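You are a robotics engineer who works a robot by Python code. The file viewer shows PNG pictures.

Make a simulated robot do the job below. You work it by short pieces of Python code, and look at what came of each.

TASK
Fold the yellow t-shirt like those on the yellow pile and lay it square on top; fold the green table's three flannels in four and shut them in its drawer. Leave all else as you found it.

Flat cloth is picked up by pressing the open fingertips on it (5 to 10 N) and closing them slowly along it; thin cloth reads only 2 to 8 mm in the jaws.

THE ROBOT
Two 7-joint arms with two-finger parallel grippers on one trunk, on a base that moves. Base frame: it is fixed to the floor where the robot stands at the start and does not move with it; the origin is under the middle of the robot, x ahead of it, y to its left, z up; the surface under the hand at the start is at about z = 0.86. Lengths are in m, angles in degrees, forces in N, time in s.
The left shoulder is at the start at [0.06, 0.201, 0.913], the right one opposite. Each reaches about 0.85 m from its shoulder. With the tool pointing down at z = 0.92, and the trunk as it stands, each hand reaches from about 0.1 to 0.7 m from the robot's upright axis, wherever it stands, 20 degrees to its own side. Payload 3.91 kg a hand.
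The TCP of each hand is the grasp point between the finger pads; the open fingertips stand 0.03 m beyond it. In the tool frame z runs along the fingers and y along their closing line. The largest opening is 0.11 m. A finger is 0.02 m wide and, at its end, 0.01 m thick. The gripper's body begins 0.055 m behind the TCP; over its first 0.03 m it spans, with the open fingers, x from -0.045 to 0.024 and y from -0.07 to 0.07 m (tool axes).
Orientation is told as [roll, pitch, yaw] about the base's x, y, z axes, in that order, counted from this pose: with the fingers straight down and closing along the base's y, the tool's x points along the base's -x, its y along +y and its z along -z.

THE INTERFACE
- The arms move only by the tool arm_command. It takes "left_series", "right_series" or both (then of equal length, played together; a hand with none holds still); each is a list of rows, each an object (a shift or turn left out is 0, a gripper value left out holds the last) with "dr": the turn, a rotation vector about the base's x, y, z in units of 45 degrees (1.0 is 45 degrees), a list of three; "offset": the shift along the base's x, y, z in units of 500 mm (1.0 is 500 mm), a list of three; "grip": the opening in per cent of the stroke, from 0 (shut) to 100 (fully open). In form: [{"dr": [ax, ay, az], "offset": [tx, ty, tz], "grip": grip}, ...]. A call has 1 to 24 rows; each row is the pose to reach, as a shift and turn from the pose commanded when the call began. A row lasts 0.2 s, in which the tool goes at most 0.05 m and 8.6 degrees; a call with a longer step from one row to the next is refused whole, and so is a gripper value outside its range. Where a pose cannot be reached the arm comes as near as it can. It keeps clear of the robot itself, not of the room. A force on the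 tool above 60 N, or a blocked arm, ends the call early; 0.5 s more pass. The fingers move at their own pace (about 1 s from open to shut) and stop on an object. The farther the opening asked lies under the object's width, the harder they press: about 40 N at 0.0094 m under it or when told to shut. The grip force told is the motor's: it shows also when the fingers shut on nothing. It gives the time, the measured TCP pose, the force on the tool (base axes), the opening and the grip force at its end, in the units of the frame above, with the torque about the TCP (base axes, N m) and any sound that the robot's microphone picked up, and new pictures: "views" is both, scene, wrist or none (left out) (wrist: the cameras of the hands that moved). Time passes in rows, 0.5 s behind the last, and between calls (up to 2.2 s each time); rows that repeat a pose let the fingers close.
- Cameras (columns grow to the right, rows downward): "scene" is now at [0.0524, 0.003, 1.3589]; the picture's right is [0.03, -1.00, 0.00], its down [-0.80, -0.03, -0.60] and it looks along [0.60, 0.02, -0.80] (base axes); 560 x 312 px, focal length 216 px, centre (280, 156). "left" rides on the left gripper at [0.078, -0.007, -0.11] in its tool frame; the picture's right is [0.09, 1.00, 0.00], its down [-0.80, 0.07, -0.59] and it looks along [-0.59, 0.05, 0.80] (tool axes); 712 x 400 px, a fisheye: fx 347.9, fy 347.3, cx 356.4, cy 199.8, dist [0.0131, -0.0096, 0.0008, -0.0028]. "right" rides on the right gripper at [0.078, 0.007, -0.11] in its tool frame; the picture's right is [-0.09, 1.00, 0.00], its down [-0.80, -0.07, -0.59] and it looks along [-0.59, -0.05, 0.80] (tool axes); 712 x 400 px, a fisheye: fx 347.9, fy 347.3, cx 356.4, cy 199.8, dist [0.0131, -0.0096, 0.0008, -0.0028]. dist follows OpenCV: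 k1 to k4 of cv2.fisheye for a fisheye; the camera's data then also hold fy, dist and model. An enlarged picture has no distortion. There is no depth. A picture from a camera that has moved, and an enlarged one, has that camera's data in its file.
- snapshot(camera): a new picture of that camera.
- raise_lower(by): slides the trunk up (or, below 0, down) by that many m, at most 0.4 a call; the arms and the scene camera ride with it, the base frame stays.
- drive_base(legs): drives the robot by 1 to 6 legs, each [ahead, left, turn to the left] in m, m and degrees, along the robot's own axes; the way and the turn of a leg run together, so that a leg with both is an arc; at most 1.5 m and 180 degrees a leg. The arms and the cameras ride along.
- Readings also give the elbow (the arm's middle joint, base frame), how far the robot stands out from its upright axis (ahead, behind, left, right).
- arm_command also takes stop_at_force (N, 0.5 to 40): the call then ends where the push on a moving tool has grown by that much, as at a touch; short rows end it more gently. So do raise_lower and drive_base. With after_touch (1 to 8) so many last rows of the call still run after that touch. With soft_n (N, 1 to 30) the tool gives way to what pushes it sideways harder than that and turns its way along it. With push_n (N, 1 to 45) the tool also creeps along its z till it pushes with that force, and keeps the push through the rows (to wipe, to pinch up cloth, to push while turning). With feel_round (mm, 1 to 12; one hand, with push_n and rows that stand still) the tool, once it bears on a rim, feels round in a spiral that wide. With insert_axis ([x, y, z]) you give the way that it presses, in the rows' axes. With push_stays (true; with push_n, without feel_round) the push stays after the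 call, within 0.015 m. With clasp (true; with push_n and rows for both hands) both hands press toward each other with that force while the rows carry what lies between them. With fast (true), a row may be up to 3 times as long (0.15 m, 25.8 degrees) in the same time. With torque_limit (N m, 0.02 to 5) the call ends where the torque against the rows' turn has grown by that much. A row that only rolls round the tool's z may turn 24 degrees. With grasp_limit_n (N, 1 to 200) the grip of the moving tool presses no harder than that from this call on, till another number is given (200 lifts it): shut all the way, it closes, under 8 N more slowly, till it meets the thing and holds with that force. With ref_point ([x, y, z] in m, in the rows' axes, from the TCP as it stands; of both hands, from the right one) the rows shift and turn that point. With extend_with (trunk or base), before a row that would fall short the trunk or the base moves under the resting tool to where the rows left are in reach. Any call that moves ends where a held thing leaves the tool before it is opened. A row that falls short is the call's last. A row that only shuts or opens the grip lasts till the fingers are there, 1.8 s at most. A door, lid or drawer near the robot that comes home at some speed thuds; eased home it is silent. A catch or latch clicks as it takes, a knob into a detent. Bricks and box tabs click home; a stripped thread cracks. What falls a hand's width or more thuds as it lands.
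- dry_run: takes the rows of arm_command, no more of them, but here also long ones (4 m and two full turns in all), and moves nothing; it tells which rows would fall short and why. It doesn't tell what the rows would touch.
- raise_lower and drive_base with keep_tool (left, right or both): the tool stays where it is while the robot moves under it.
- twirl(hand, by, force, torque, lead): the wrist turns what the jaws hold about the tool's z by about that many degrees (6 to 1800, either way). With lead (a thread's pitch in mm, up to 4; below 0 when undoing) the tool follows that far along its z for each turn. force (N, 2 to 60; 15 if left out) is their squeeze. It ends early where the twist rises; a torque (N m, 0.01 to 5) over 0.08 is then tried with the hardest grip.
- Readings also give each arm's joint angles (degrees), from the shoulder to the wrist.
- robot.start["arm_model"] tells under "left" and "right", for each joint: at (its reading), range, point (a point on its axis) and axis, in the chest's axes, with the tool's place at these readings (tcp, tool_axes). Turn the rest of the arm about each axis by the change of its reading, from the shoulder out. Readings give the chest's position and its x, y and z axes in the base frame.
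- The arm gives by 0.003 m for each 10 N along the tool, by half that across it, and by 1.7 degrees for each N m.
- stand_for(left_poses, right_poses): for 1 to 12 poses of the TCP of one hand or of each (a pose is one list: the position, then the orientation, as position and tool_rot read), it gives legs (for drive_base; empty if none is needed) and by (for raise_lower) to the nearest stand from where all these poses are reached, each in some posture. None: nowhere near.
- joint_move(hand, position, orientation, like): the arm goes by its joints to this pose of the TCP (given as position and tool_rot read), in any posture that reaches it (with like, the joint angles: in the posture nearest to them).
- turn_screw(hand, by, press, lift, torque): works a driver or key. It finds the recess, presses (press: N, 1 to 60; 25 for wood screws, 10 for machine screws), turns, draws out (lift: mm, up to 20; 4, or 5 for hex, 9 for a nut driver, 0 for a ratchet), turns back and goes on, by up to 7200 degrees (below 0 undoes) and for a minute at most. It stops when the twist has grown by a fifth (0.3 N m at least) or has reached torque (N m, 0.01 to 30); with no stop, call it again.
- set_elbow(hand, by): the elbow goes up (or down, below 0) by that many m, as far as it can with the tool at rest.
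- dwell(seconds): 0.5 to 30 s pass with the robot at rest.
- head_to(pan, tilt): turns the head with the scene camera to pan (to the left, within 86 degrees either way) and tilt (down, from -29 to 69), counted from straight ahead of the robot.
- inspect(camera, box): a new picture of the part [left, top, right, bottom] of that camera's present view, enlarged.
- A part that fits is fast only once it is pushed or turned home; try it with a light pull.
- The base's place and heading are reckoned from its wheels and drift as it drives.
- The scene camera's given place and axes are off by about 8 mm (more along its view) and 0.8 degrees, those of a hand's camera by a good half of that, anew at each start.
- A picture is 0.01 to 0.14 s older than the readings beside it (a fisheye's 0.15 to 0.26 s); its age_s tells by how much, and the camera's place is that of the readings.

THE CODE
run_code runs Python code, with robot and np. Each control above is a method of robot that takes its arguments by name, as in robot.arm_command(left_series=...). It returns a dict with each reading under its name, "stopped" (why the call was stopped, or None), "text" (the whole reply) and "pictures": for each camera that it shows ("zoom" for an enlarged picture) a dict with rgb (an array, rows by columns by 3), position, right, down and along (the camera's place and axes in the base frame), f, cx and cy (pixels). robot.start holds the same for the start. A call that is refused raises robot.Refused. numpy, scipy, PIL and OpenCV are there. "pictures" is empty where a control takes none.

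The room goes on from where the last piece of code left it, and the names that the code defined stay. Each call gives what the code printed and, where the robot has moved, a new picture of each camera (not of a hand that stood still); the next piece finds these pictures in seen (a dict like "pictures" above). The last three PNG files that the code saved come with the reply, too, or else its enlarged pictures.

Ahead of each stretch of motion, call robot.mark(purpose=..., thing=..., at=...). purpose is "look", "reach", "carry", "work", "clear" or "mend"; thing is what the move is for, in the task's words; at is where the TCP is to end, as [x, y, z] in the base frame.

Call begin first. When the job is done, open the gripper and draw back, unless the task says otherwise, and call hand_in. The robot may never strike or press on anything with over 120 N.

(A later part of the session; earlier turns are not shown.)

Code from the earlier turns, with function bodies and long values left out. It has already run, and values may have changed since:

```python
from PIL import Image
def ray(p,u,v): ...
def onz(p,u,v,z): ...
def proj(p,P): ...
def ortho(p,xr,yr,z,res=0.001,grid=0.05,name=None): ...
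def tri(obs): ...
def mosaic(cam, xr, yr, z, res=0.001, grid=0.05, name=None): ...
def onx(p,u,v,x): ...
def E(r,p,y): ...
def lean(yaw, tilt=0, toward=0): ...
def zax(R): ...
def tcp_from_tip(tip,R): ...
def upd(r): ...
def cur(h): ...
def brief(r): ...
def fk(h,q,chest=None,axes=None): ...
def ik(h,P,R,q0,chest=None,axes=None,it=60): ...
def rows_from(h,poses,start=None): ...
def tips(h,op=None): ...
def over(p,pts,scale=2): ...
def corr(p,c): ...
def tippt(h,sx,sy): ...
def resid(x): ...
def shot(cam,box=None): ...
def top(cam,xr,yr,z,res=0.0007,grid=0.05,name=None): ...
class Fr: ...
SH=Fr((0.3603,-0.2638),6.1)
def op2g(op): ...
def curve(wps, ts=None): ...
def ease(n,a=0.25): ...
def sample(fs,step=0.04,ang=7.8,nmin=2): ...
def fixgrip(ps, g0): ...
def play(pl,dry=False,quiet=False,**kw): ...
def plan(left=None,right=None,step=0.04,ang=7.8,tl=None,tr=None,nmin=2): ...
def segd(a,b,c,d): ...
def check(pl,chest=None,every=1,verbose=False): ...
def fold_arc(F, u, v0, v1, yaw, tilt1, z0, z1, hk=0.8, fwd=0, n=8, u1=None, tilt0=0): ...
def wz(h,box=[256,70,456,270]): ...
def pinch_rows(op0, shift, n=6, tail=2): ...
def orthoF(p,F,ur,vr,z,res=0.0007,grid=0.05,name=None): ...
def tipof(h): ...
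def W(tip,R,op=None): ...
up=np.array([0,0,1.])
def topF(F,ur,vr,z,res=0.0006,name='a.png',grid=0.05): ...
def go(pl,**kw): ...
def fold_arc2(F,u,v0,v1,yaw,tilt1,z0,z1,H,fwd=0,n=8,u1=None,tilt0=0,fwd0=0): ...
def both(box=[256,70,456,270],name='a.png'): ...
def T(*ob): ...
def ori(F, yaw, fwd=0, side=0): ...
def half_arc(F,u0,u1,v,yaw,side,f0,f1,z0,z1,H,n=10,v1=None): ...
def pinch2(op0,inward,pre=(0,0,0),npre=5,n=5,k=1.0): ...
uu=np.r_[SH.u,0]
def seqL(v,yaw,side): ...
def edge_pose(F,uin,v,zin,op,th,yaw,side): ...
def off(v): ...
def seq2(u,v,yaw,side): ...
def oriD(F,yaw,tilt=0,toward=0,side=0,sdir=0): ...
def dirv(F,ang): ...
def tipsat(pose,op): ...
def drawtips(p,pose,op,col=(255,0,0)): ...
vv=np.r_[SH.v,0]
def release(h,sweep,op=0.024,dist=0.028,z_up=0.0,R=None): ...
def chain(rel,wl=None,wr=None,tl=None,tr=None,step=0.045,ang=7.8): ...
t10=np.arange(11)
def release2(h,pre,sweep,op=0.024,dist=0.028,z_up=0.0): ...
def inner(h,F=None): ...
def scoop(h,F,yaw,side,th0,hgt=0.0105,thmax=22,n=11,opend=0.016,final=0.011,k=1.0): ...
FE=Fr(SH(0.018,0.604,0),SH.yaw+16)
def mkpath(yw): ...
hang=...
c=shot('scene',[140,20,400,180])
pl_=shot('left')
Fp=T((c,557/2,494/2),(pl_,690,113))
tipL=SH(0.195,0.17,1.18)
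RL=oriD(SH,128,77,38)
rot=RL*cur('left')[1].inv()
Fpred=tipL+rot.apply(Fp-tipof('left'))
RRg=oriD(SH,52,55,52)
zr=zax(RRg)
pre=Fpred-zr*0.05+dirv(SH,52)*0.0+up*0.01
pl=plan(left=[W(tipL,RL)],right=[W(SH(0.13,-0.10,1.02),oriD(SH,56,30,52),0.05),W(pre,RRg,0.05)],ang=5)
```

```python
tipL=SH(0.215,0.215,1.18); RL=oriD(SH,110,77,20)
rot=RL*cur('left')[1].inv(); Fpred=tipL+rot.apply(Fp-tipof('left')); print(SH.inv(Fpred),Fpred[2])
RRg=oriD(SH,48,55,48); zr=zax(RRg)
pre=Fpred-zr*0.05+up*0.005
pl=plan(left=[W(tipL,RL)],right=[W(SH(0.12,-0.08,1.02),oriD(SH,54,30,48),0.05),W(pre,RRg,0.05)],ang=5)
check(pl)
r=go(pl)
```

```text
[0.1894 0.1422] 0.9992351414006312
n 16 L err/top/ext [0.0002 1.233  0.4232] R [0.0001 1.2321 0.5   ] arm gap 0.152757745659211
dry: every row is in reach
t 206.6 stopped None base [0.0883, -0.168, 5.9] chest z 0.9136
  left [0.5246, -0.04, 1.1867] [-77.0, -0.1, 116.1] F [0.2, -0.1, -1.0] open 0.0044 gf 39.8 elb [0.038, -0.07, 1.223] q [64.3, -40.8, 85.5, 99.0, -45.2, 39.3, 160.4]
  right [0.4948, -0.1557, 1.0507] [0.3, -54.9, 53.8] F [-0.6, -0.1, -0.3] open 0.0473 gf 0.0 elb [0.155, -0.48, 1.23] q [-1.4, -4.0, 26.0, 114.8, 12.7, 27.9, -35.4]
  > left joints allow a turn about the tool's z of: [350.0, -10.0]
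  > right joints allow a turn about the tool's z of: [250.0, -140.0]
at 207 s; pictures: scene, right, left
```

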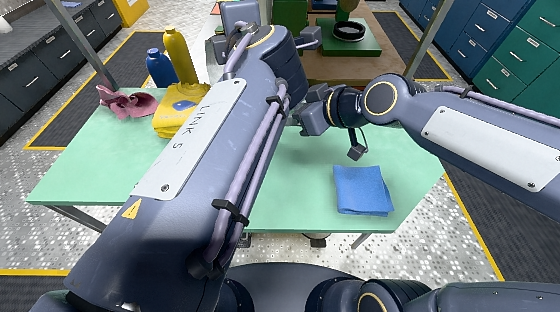

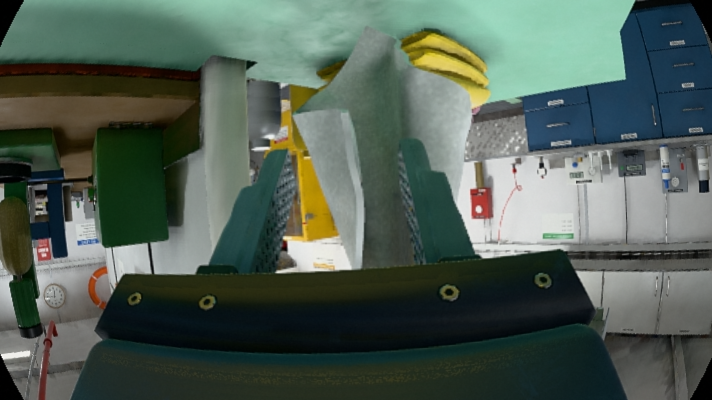

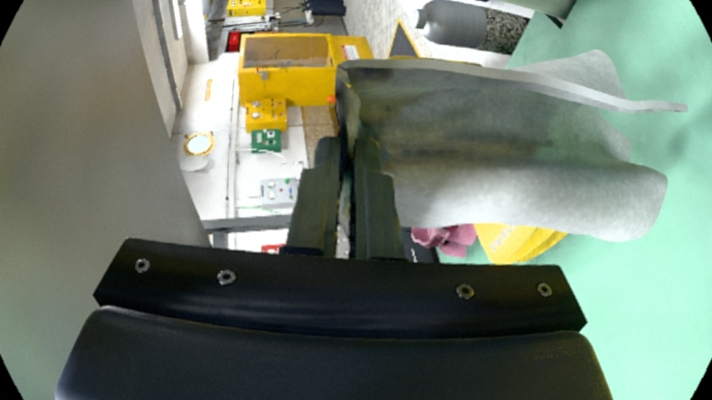

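```python
b=shot('right',[270,60,430,220]); pl_=shot('left'); pr_=shot('right')
Fp=T((pr_,345.5,111),(pl_,686,107)); Fq=T((pr_,294,115),(pl_,598,50))
tipR=Fp+dirv(SH,40)*0.024+up*0.004
pg=plan(right=[W(tipR,RRg)],step=0.02)
# spread
Lw=[W(SH(0.20,0.245,1.16),oriD(SH,98,70,8)),W(SH(0.22,0.255,1.125),oriD(SH,90,63,0,10,-90))]
Rw=[W(SH(0.21,0.10,1.06),oriD(SH,72,52,40)),W(SH(0.22,0.065,1.125),ori(SH,90,62,8))]
s2=sample({'left':curve([cur('left')]+Lw,[0,1,2]),'right':curve([pg['right'][-1][:2]]+Rw,[0,1,2])},step=0.025,ang=6)
full={'left':[(cur('left')[0],cur('left')[1],None)]*len(pg['right'])+s2['left'],'right':pg['right']+s2['right']}
print([round(float(np.linalg.norm(l[0]+0.03*zax(l[1])-r_[0]-0.03*zax(r_[1]))),3) for l,r_ in zip(full['left'],full['right'])])
check(full,verbose=True,every=2); t=play(full,dry=True)
```

```text
[0.1928 0.1437] 0.9995 [array([-2.2,  0.4]), array([0.1, 2.2])]
[0.2864 0.1732] 0.9777 [array([-1.4,  0.4]), array([0.1, 1.6])]
[0.185, 0.183, 0.182, 0.184, 0.185, 0.184, 0.183, 0.181, 0.18, 0.178, 0.177, 0.177, 0.176, 0.176, 0.176, 0.177, 0.178, 0.18, 0.181, 0.183, 0.186, 0.187, 0.189, 0.19, 0.19]
0 [0.    1.233 0.423 0.    1.165 0.354 0.168] [ 65. -41.  86.  99. -45.  39. 160.] [ -1.  -2.  27. 114.  11.  26. -34.]
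2 [0.    1.233 0.423 0.    1.15  0.366 0.164] [ 65. -41.  86.  99. -45.  39. 160.] [ -3.   6.  28. 112.   0.  22. -24.]
4 [0.    1.233 0.423 0.    1.138 0.376 0.16 ] [ 65. -41.  86.  99. -45.  39. 160.] [ -7.  11.  26. 109.  -7.  19. -18.]
6 [0.    1.234 0.42  0.    1.143 0.378 0.163] [ 63. -40.  85. 100. -45.  39. 160.] [ -6.  10.  27. 109.  -7.  20. -20.]
8 [0.    1.236 0.413 0.    1.155 0.382 0.171] [ 60. -37.  83. 101. -46.  38. 158.] [ -4.   9.  28. 108.  -7.  23. -25.]
10 [0.    0.    0.404 0.    1.172 0.388 0.182] [ 55. -33.  80. 103. -47.  37. 155.] [ -3.   6.  29. 107.  -8.  27. -31.]
12 [0.    0.    0.397 0.    1.189 0.395 0.192] [ 50. -29.  76. 105. -47.  37. 152.] [ -2.   4.  29. 105.  -8.  31. -37.]
14 [0.    0.    0.392 0.    1.205 0.403 0.201] [ 46. -25.  72. 106. -48.  36. 149.] [ -1.   3.  29. 103. -10.  34. -43.]
16 [0.    0.    0.387 0.    1.219 0.406 0.206] [ 38. -21.  65. 107. -47.  35. 144.] [ -4.   1.  30. 103. -25.  36. -37.]
18 [0.    1.238 0.385 0.    1.229 0.407 0.211] [ 31. -18.  57. 108. -44.  33. 137.] [ -7.   1.  31. 103. -39.  39. -32.]
20 [0.    1.235 0.384 0.    1.234 0.406 0.216] [ 24. -15.  50. 108. -39.  30. 130.] [ -9.   0.  33. 103. -51.  42. -30.]
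22 [0.    1.232 0.385 0.    1.234 0.404 0.22 ] [ 20. -13.  44. 108. -35.  29. 123.] [-10.   0.  34. 103. -60.  44. -28.]
24 [0.    1.23  0.386 0.    1.234 0.404 0.221] [ 19. -12.  42. 107. -33.  28. 120.] [-10.   1.  34. 103. -63.  45. -28.]
n 25 L err/top/ext [0.0002 1.2382 0.4232] R [0.0002 1.2345 0.4068] arm gap 0.1601760187081467
dry: every row is in reach
at 208 s; pictures: scene, 317_zoom.png
```

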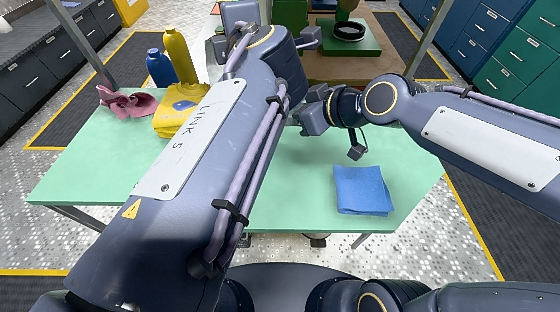

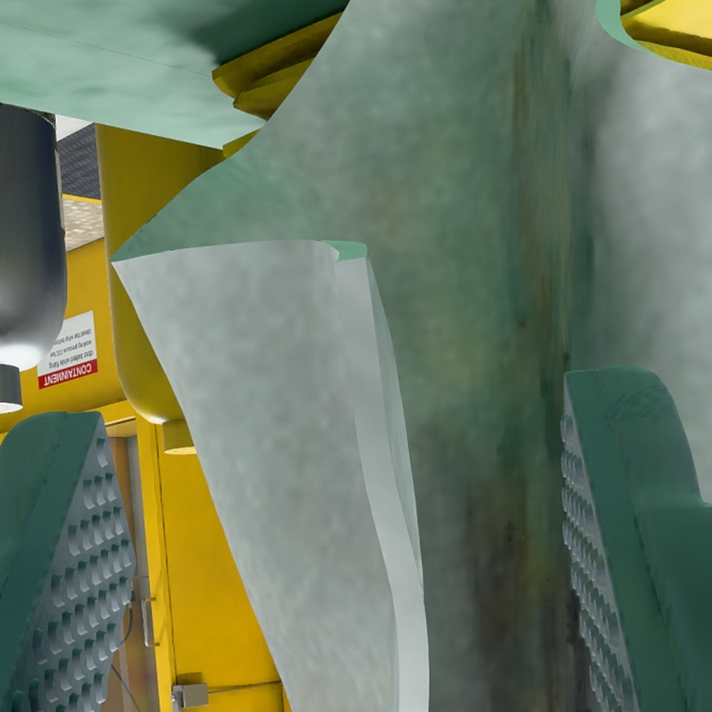

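```python
last=pg['right'][-1]
pl={'right':pg['right']+[(last[0],last[1],op2g(0.025)),(last[0],last[1],0.0),(last[0],last[1],0.0)]}
r=go(pl)
```

```text
dry: every row is in reach
t 210.4 stopped None base [0.0883, -0.168, 5.9] chest z 0.9136
  left [0.5247, -0.0396, 1.187] [-77.0, -0.1, 116.1] F [0.3, -0.6, -0.5] open 0.0044 gf 39.9 elb [0.038, -0.069, 1.223] q [64.2, -40.7, 85.4, 98.9, -45.3, 39.4, 160.3]
  right [0.5387, -0.1028, 1.0199] [0.2, -55.1, 54.1] F [-0.4, 0.4, -0.4] open 0.0027 gf 39.9 elb [0.239, -0.46, 1.229] q [-7.5, 10.8, 25.2, 109.8, -6.2, 18.9, -18.9]
  > right joints allow a turn about the tool's z of: [250.0, -200.0]
at 211 s; pictures: scene, right
```

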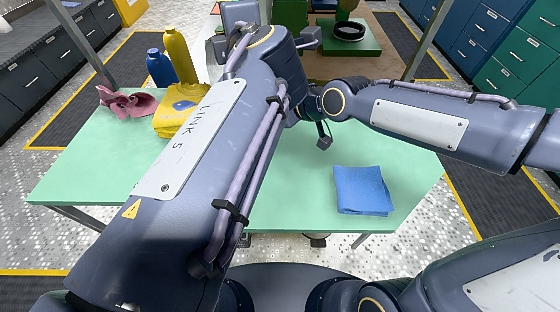

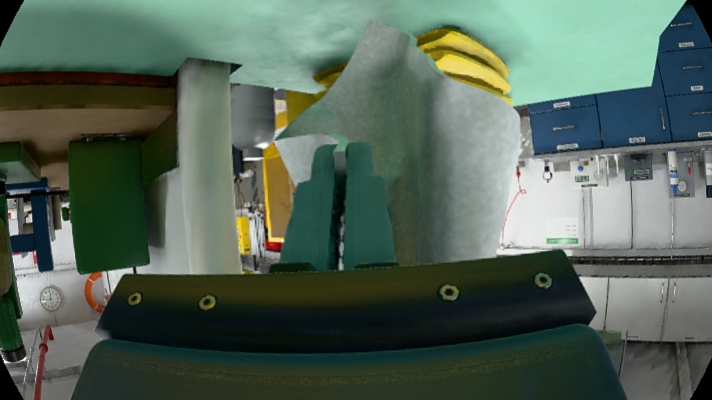

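```python
pl=plan(left=Lw,right=Rw,tl=[0,1,2],tr=[0,1,2],step=0.025,ang=6)
check(pl)
robot.mark(purpose='work',thing='grey flannel: spread',at=list(map(float,Rw[-1][0])))
r=go(pl)
c=shot('scene',[190,30,370,160]); Image.fromarray(c['rgb']).resize((1120,624),Image.LANCZOS).save('c.png')
```

```text
n 20 L err/top/ext [0.0002 1.2381 0.4222] R [0.0002 1.2345 0.4068] arm gap 0.16238742205051054
dry: every row is in reach
t 215.9 stopped None base [0.0883, -0.168, 5.9] chest z 0.9139
  left [0.5252, 0.0154, 1.1381] [-63.3, 4.7, 87.2] F [0.0, -0.2, -0.3] open 0.0044 gf 40.1 elb [0.041, 0.114, 1.233] q [23.1, -13.6, 45.3, 107.5, -28.9, 27.7, 117.5]
  right [0.5474, -0.1825, 1.1385] [-62.6, -3.6, 103.1] F [-0.1, 0.9, -0.6] open 0.0027 gf 39.9 elb [0.18, -0.476, 1.232] q [-11.9, 0.3, 32.5, 103.8, -63.7, 45.2, -27.2]
  > left joints allow a turn about the tool's z of: [300.0, -120.0]
  > right joints allow a turn about the tool's z of: [200.0, -140.0]
at 217 s; pictures: scene, right, left, c.png
```

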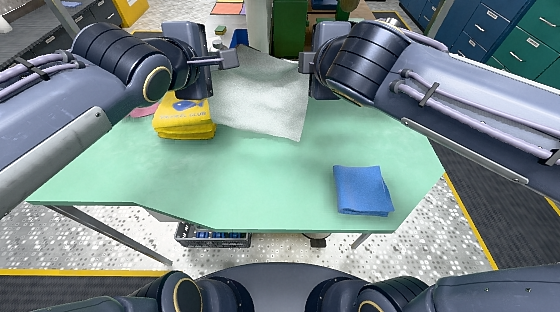

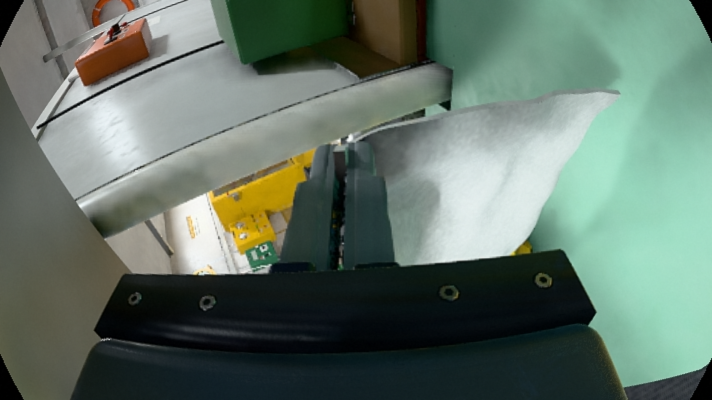

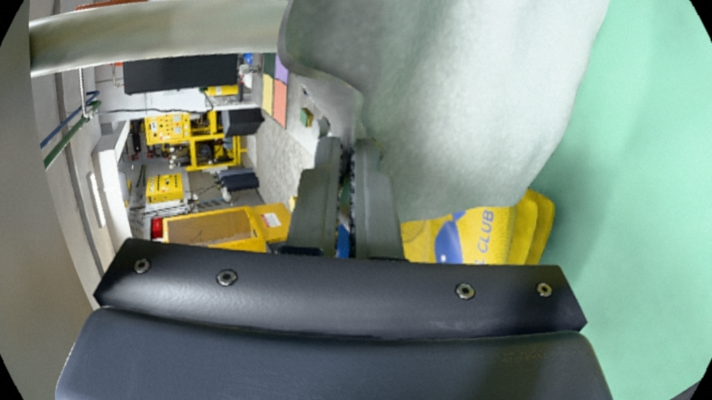

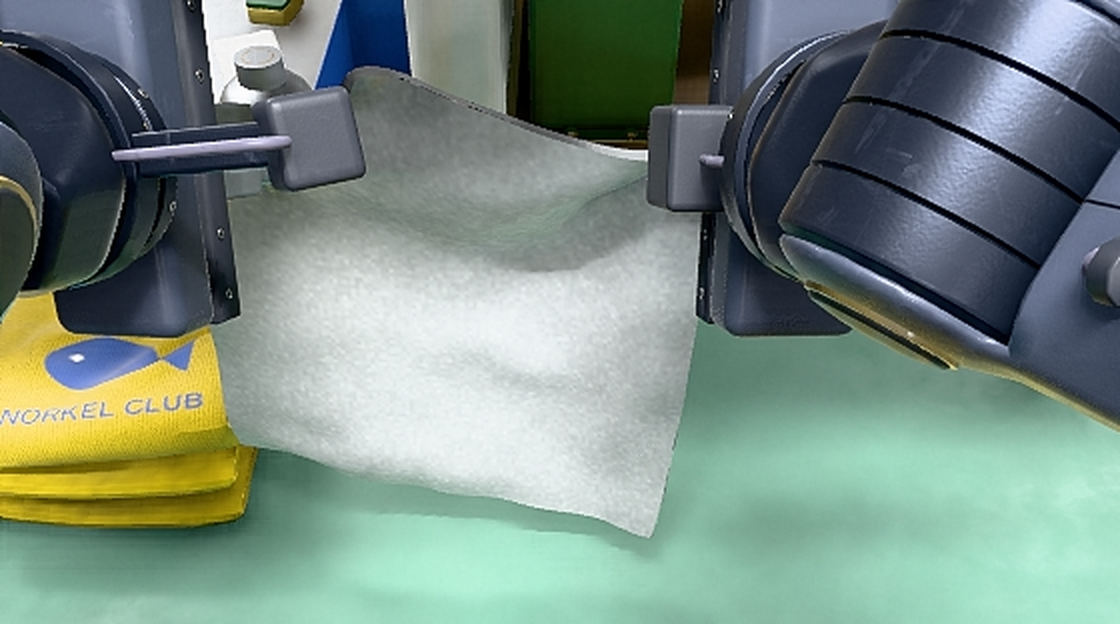

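```python
T((c,650/2,537/2),(shot('right'),620,93)); T((c,240/2,440/2),(shot('left'),515,205))
vl,vr=0.235,0.04
way=[(0.255,1.115,62),(0.275,1.085,58),(0.235,1.04,49),(0.135,0.95,30),(0.07,0.895,18),(0.045,0.874,14)]
L=[W(SH(u,vl,z),ori(SH,90,th,-10)) for (u,z,th) in way]
Rr=[W(SH(u-du,vr,z+dz),ori(SH,90,th+e,8)) for (u,z,th),du,dz,e in zip(way,[-0.01,-0.01,0.0,0.015,0.022,0.024],[0.022,0.025,0.02,0.012,0.003,0],[4,4,3,0,0,0])]
tt=[0,1.2,2.2,3.6,6.4,8.1,9]
pl=plan(left=L,right=Rr,tl=tt,tr=tt,step=0.03,ang=6)
check(pl); t=play(pl,dry=True)
```

```text
[0.1924 0.073 ] 0.9029 [array([0.4, 0.5]), array([-0.8,  0.4])]
[0.2502 0.3234] 0.9253 [array([-3.4, -1.2]), array([ 2.3, -3.7])]
n 22 L err/top/ext [0.0002 1.2301 0.412 ] R [0.0001 1.2363 0.4263] arm gap 0.22157090809763338
dry: every row is in reach
at 217 s; pictures: scene
```

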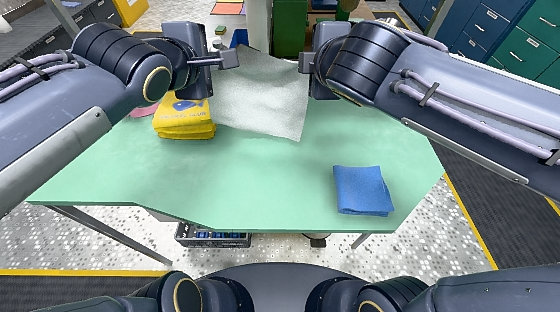

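```python
L=[W(SH(0.225,0.232,1.125),ori(SH,90,63,-10))]+L; Rr=[W(SH(0.23,0.040,1.145),ori(SH,90,66,8))]+Rr
tt=[0,1.1,2.1,3.1,4.5,7.3,9,9.9]
pl=plan(left=L,right=Rr,tl=tt,tr=tt,step=0.031,ang=6)
check(pl)
robot.mark(purpose='work',thing='grey flannel: lay it flat',at=list(map(float,L[-1][0])))
r=go(pl)
q=topF(SH,(-0.06,0.34),(-0.05,0.39),0.864,res=0.0005)
```

```text
n 23 L err/top/ext [0.0002 1.2302 0.4116] R [0.0002 1.241  0.4257] arm gap 0.22112028817173757
dry: every row is in reach
t 221.5 stopped None base [0.0883, -0.168, 5.9] chest z 0.9139
  left [0.3716, -0.0212, 0.903] [-14.4, 9.7, 93.7] F [0.0, -0.2, 0.7] open 0.0044 gf 39.7 elb [0.06, 0.117, 1.237] q [30.1, -10.5, 54.6, 130.9, -8.2, 46.6, 116.2]
  right [0.369, -0.2276, 0.903] [-14.3, -7.9, 98.0] F [-0.2, -0.2, 0.4] open 0.0027 gf 40.7 elb [0.146, -0.485, 1.228] q [-10.3, -5.6, 28.4, 132.5, -19.8, 50.2, -42.2]
  > left joints allow a turn about the tool's z of: [300.0, -100.0]
  > right joints allow a turn about the tool's z of: [270.0, -130.0]
at 222 s; pictures: scene, right, left, a.png
```

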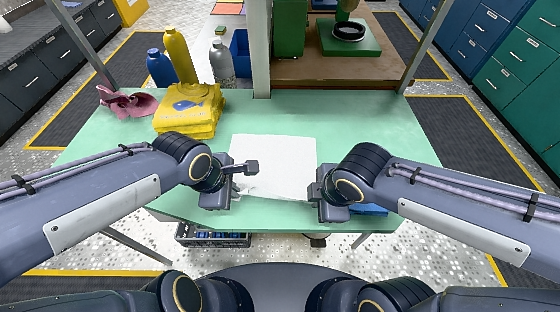

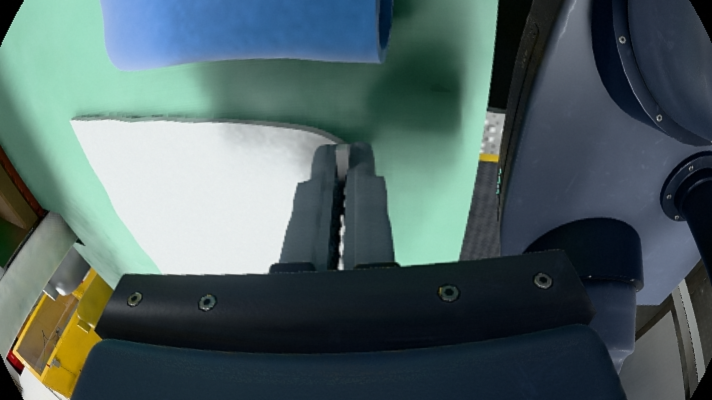

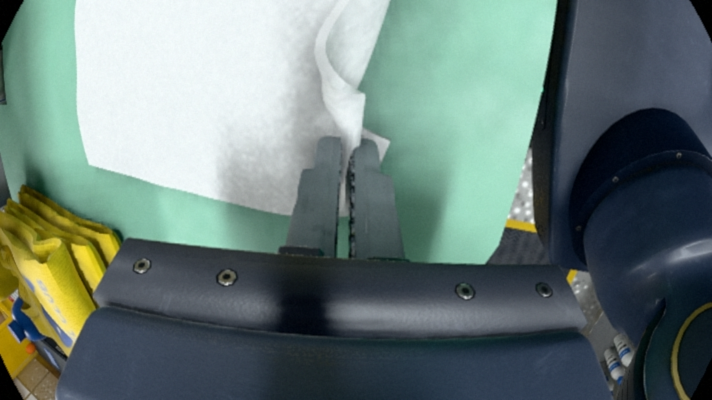

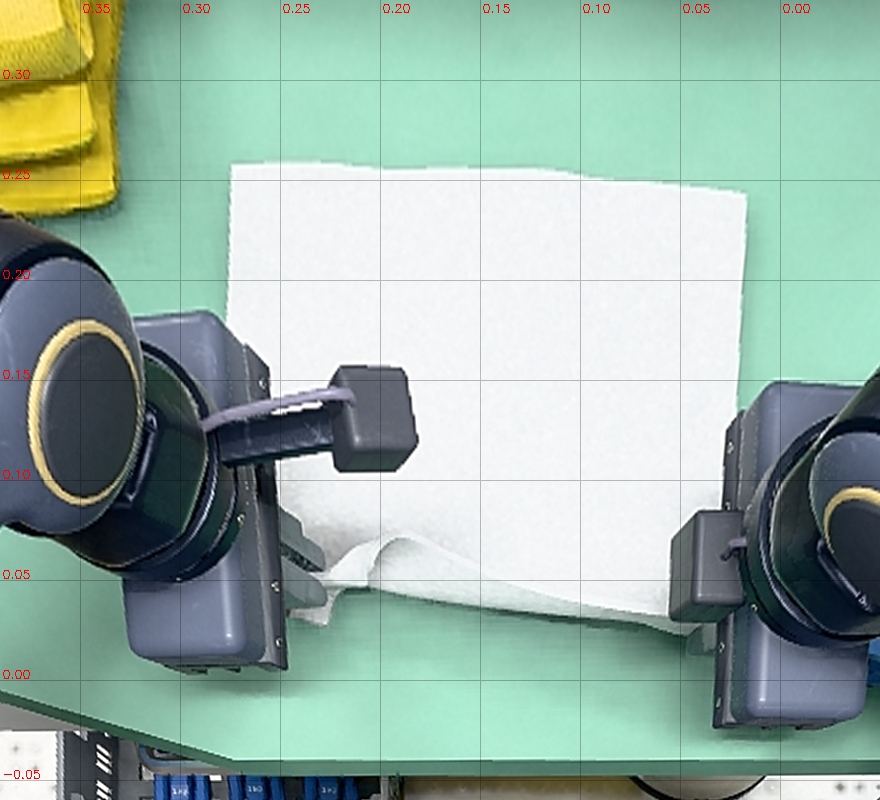

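```python
rel={'left':release('left',-uu*0.85+vv*0.45,dist=0.032,op=0.028),'right':release('right',-uu,dist=0.02)}
FG=Fr(SH(0.258,0.275,0),SH.yaw-2.5)   # far left corner; far right one near v=-0.258
fr_c=FG.inv(SH(0.243,0.017,0)); print(fr_c)
RL=ori(FG,90,-2,-3);RR=ori(FG,88,-2,3)
gl=W(FG(-0.0165,-0.017,0.872),RL,0.044); gr=W(FG(fr_c[0]-0.0155,fr_c[1]+0.017,0.872),RR,0.044)
pl=chain(rel,[W(SH(0.06,0.25,0.94),ori(SH,90,10,-6),0.044),W(FG(-0.03,-0.017,0.915),RL,0.044),gl],[W(SH(0.04,0.04,0.94),ori(SH,90,10,6),0.044),W(FG(fr_c[0]-0.03,fr_c[1]+0.017,0.915),RR,0.044),gr],tl=[0,0.25,0.85,1],tr=[0,0.25,0.85,1])
check(pl)
robot.mark(purpose='reach',thing='grey flannel: far corners',at=list(map(float,gl[0])))
r=go(pl)
a,b=both([206,20,506,320],'b.png'); q=topF(SH,(-0.06,0.34),(-0.05,0.39),0.864,res=0.0005)
```

```text
[-0.0037 -0.2584]
n 17 L err/top/ext [0.0002 1.1708 0.5041] R [0.0002 1.1814 0.4981] arm gap 0.22831558144574088
dry: every row is in reach
t 226.0 stopped None base [0.0883, -0.168, 5.9] chest z 0.9138
  left [0.5741, 0.0212, 0.9016] [2.2, 3.2, 93.7] F [-0.2, 0.2, 0.1] open 0.0411 gf 0.1 elb [0.318, 0.202, 1.136] q [14.9, 40.5, 48.6, 80.7, -43.1, 84.5, 126.3]
  right [0.5852, -0.2066, 0.9021] [2.4, -3.1, 91.8] F [-0.1, 0.0, 0.8] open 0.0408 gf 0.0 elb [0.366, -0.421, 1.18] q [-4.5, 34.9, 23.4, 82.3, -28.2, 76.5, -50.8]
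  > left joints allow a turn about the tool's z of: [310.0, -50.0]
  > right joints allow a turn about the tool's z of: [280.0, -140.0]
at 226 s; pictures: scene, right, left, b.png, a.png
```

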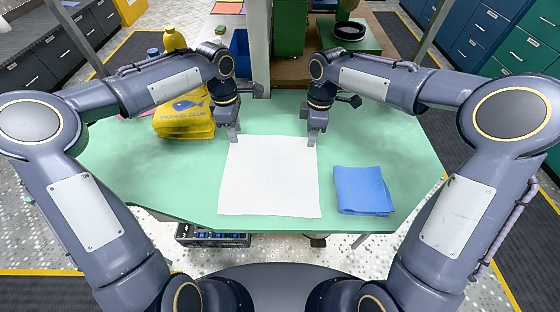

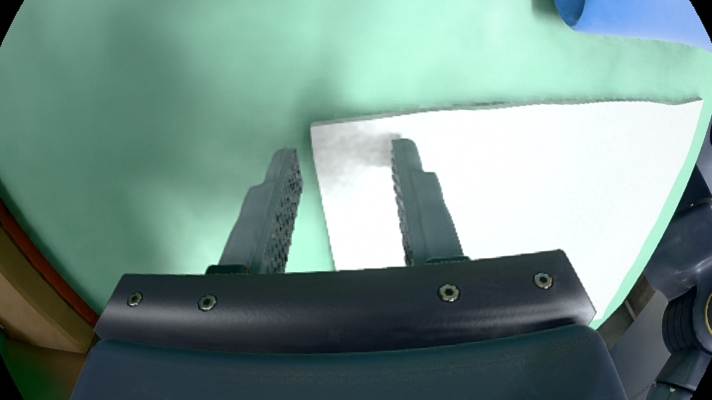

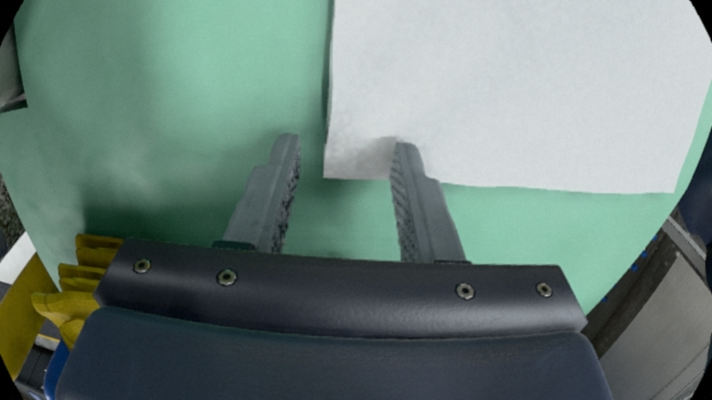

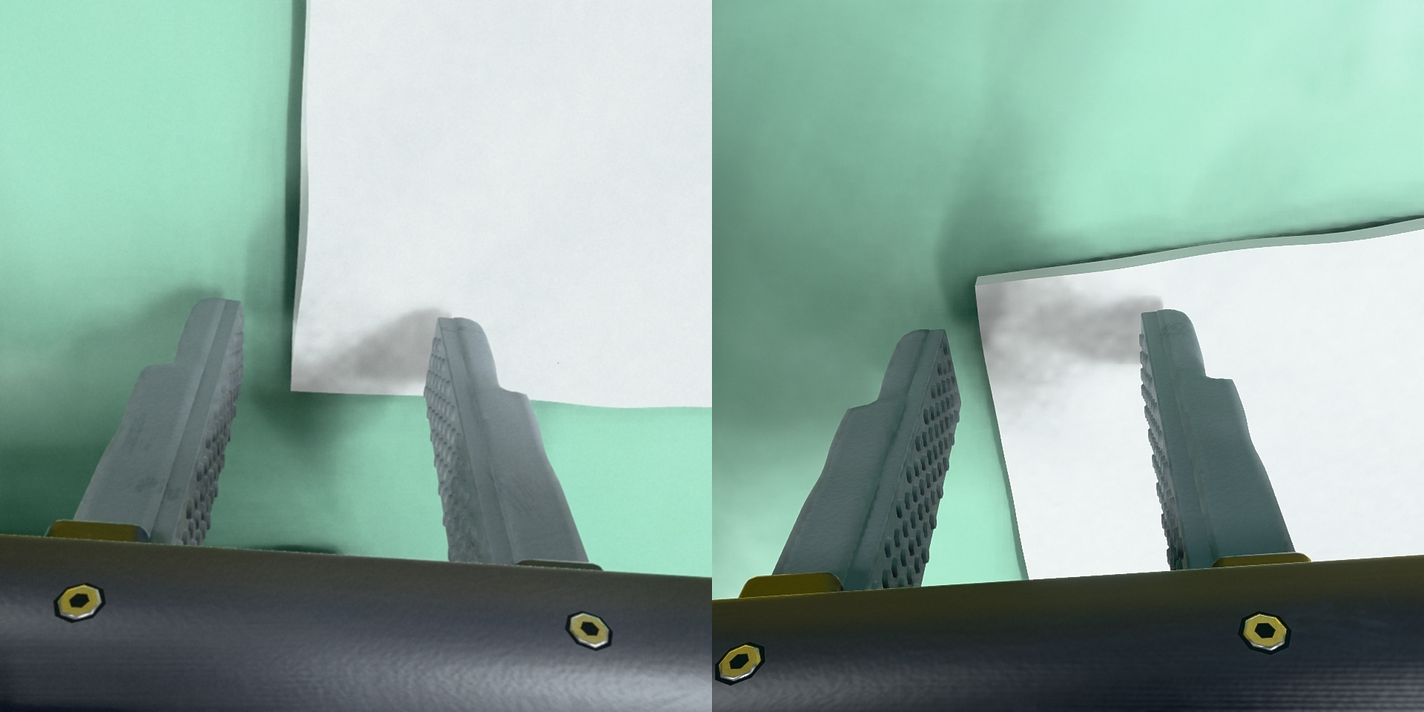

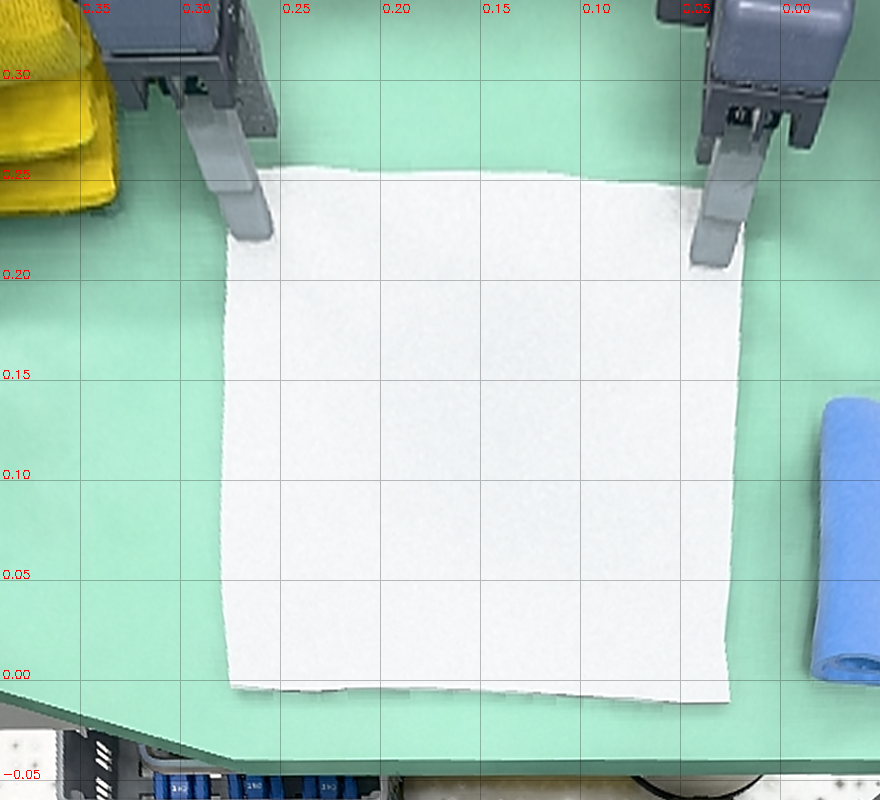

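```python
fg=np.r_[FG.u,0]; fgv=np.r_[FG.v,0]
robot.mark(purpose='work',thing='grey flannel: pinch the far corners',at=list(map(float,cur('left')[0]-[0,0,0.009])))
r=brief(robot.arm_command(left_series=pinch2(0.0411,-fg,-0.007*fg-0.003*fgv-0.002*up,npre=4,n=7),right_series=pinch2(0.0408,-fg,-0.003*fg-0.002*up,npre=4,n=7),push_n=8))
print(SH.inv(tipof('left')),SH.inv(tipof('right')))
a,b=both([256,70,456,270],'b.png'); q=topF(SH,(-0.06,0.34),(-0.05,0.39),0.864,res=0.0005)
```

```text
t 229.6 stopped None base [0.0884, -0.168, 5.9] chest z 0.9138
  left [0.5503, 0.0156, 0.8931] [2.0, 3.2, 93.7] F [1.4, 0.5, 5.6] open 0.0051 gf 8.5 elb [0.303, 0.206, 1.146] q [16.4, 37.6, 48.7, 87.4, -41.8, 80.9, 128.5]
  right [0.5655, -0.2061, 0.8936] [2.0, -2.8, 91.7] F [2.2, -0.1, 9.3] open 0.0044 gf 40.0 elb [0.356, -0.425, 1.186] q [-4.7, 32.8, 23.4, 87.8, -28.3, 73.4, -48.6]
  > left joints allow a turn about the tool's z of: [320.0, -50.0]
  > right joints allow a turn about the tool's z of: [290.0, -140.0]
[0.2175 0.256 ] [0.2092 0.0371]
at 230 s; pictures: scene, right, left, b.png, a.png
```

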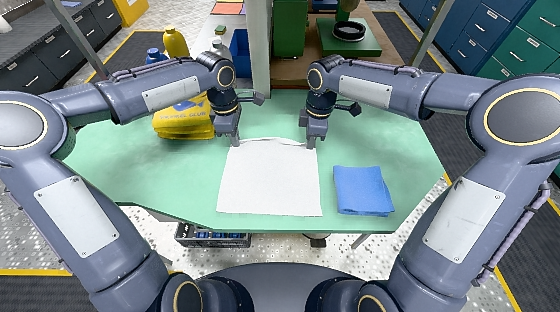

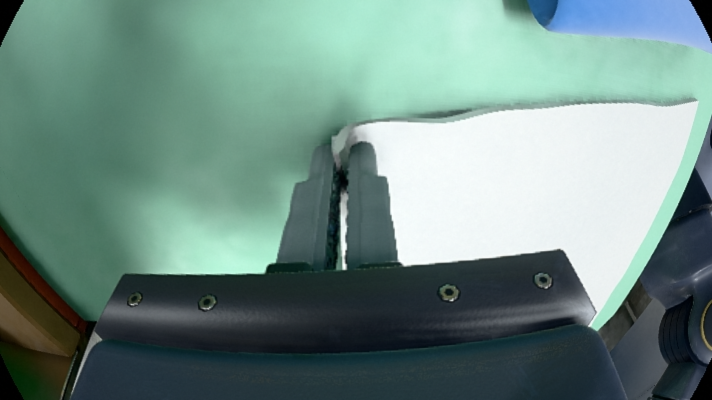

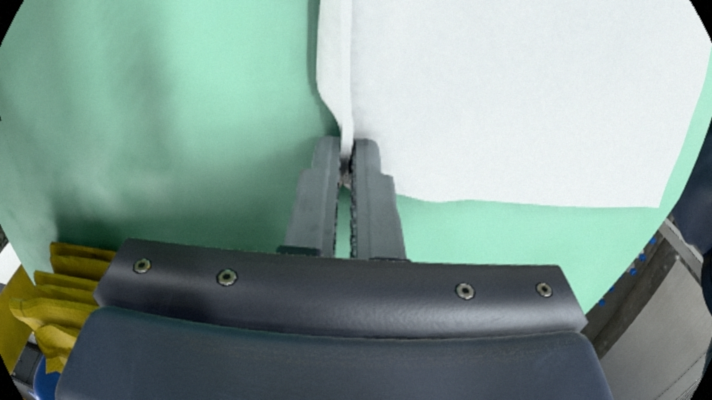

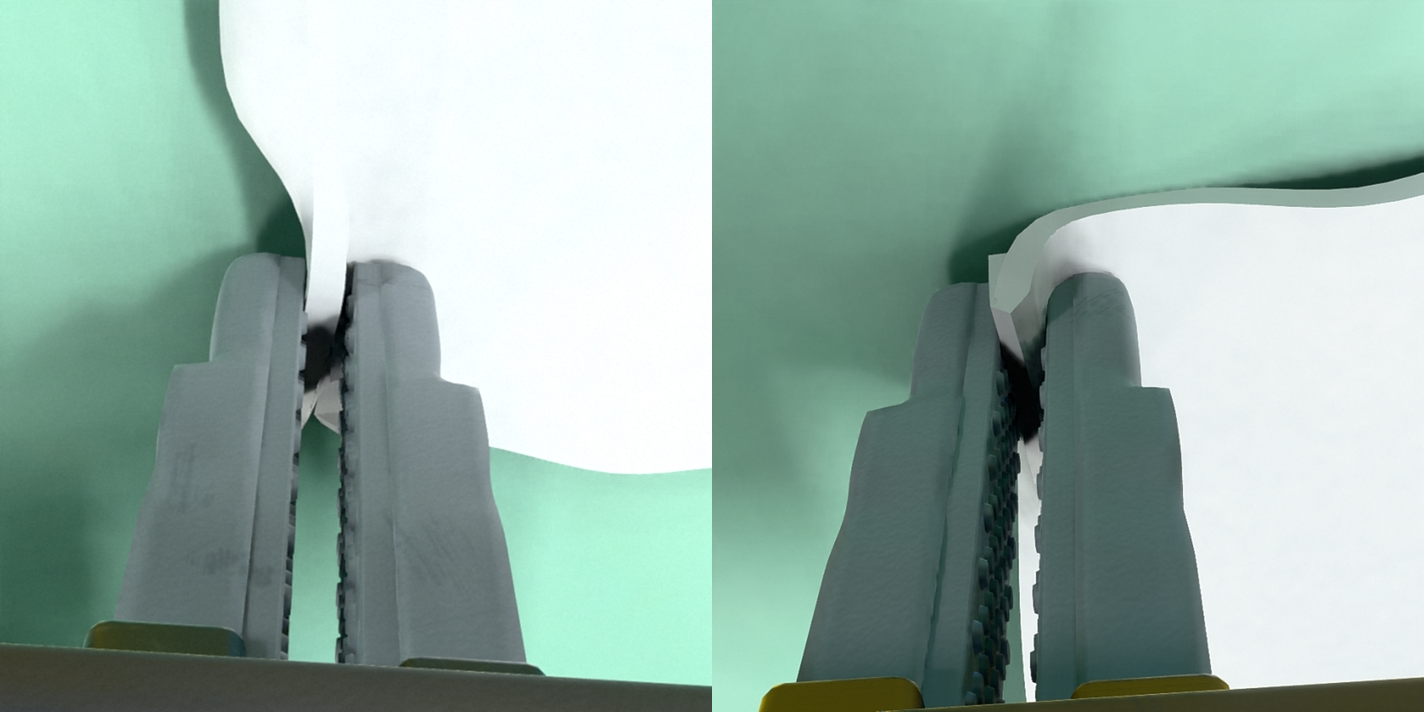

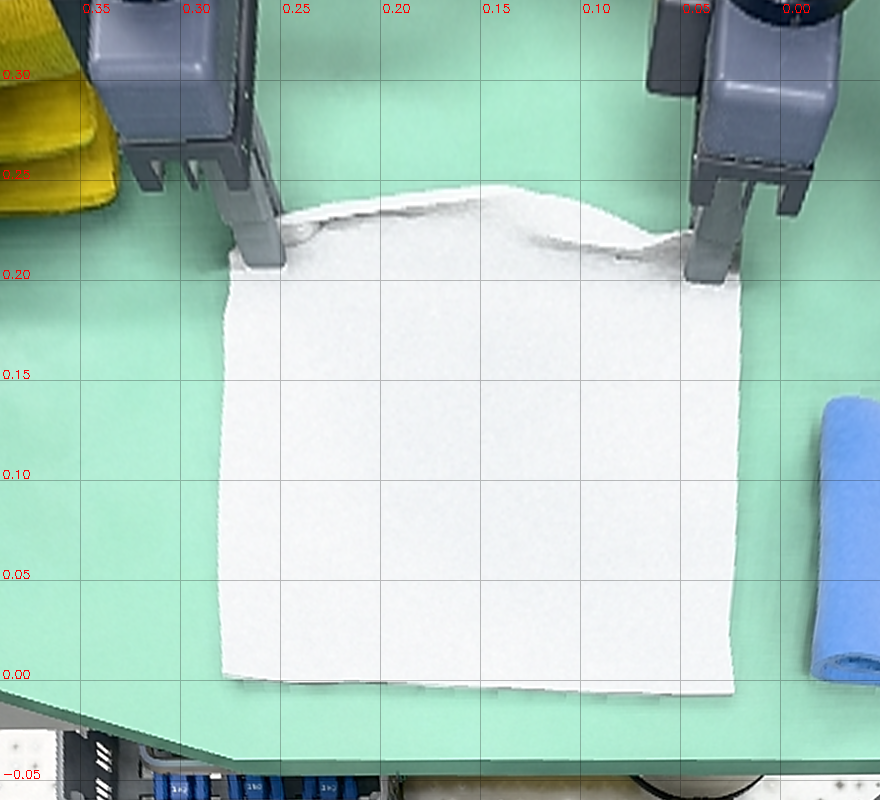

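```python
aL=half_arc(SH,0.2175,0.030,0.256,87.5,-4,-2,18,0.864,0.877,0.064,v1=0.261); aR=half_arc(SH,0.2092,0.021,0.0371,86,4,-2,18,0.864,0.877,0.064,v1=0.043)
pl=plan(left=aL,right=aR,tl=t10,tr=t10,step=0.024)
check(pl)
robot.mark(purpose='work',thing='grey flannel: first fold',at=list(map(float,aL[-1][0])))
r=go(pl)
Image.fromarray(np.hstack([orthoF(shot(h),SH,(-0.05,0.2),vr_,0.866,res=0.0004) for h,vr_ in(('left',(0.1,0.34)),('right',(-0.02,0.2)))])).save('b.png')
q=topF(SH,(-0.06,0.2),(-0.02,0.34),0.866,res=0.0005)
```

```text
n 14 L err/top/ext [0.0002 1.1666 0.4695] R [0.0002 1.1667 0.4683] arm gap 0.23036507288707012
dry: every row is in reach
t 232.6 stopped None base [0.0883, -0.168, 5.9] chest z 0.9135
  left [0.3512, -0.0001, 0.9025] [-17.8, 2.9, 92.8] F [-0.1, -0.4, 0.0] open 0.0048 gf 7.3 elb [0.017, 0.084, 1.232] q [29.1, -19.9, 52.3, 135.1, -7.7, 46.8, 111.6]
  right [0.3662, -0.2234, 0.9031] [-17.2, -5.3, 93.3] F [-0.2, 0.4, 0.5] open 0.0041 gf 39.8 elb [0.154, -0.484, 1.229] q [-11.6, -4.3, 33.1, 133.1, -26.9, 51.7, -27.7]
  > left joints allow a turn about the tool's z of: [310.0, -100.0]
  > right joints allow a turn about the tool's z of: [200.0, -140.0]
at 233 s; pictures: scene, right, left, b.png, a.png
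```

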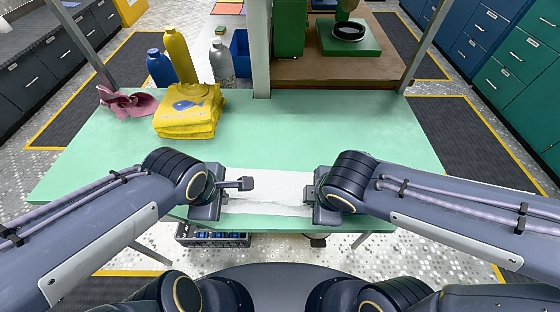

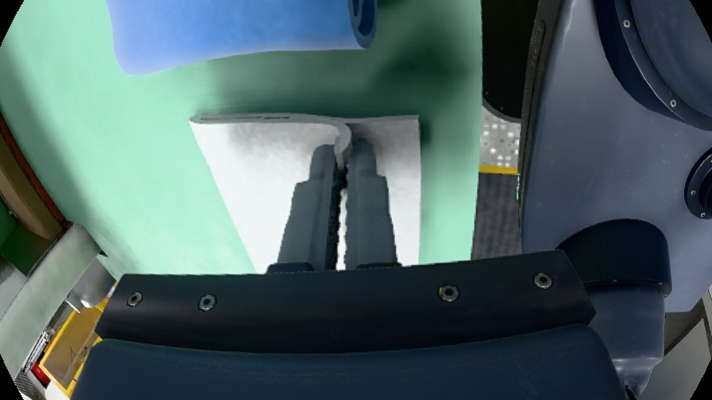

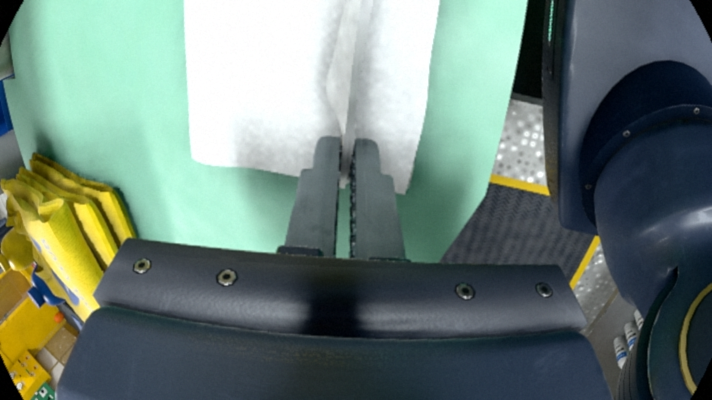

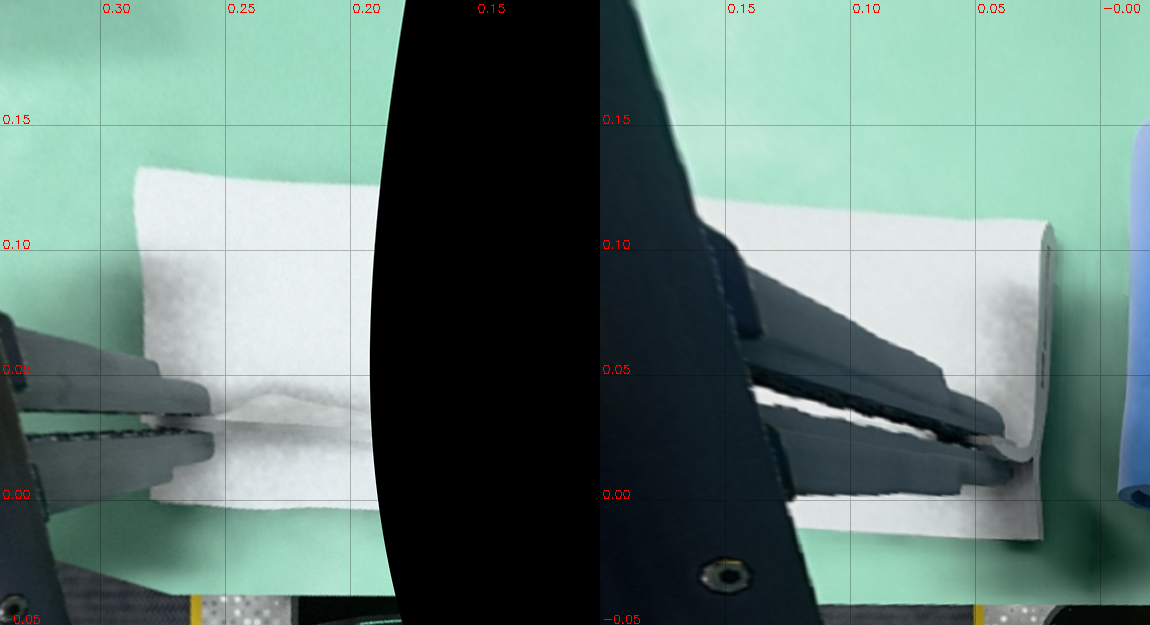

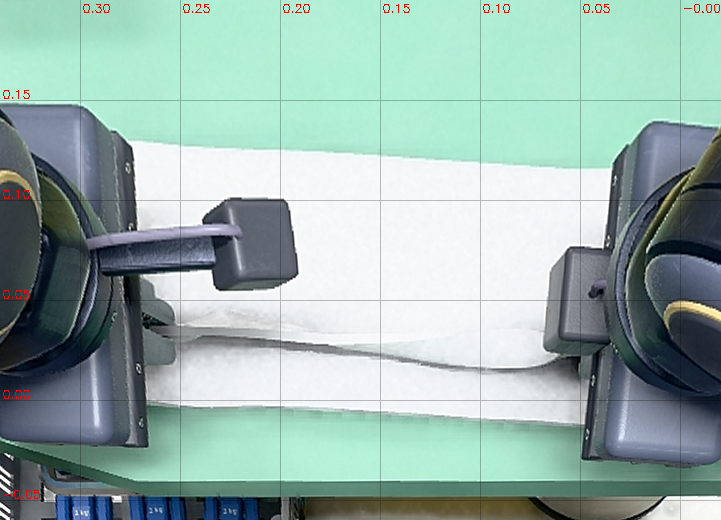

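```python
rel={'left':release('left',-uu,dist=0.024,z_up=0.002),'right':release('right',-uu,dist=0.024,z_up=0.002)}
pl=chain(rel,[W(SH(0.03,0.31,0.94),ori(SH,88,10,-4)),W(SH(0.17,0.56,0.99),ori(SH,90,0,0))],[W(SH(0.02,0.045,0.93),ori(SH,72,10,3),0.024),W(SH(0.07,0.06,0.97),ori(SH,35,0,0),0.047)],tl=[0,0.25,1],tr=[0,0.3,1])
check(pl)
robot.mark(purpose='clear',thing='grey flannel',at=list(map(float,pl['right'][-1][0])))
r=go(pl)
q=topF(SH,(-0.06,0.2),(-0.02,0.34),0.866,res=0.0004)
```

```text
n 19 L err/top/ext [0.0002 1.225  0.541 ] R [0.0002 1.205  0.4234] arm gap 0.23354602907441716
dry: every row is in reach
t 237.6 stopped None base [0.0883, -0.168, 5.9] chest z 0.9136
  left [0.471, 0.3118, 1.0204] [-0.2, 0.1, 95.7] F [-0.4, 0.1, -0.1] open 0.0238 gf 0.1 elb [0.177, 0.203, 1.204] q [33.8, 14.8, 23.5, 67.7, -25.4, 93.8, 75.4]
  right [0.4244, -0.1955, 0.9992] [-0.3, 0.2, 41.5] F [-0.3, 0.0, 0.8] open 0.0459 gf 0.0 elb [0.245, -0.451, 1.23] q [-13.7, 12.3, 30.9, 99.1, -20.7, 85.5, 13.8]
  > left joints allow a turn about the tool's z of: [260.0, -100.0]
  > right joints allow a turn about the tool's z of: [160.0, -220.0]
at 238 s; pictures: scene, right, left, a.png
```

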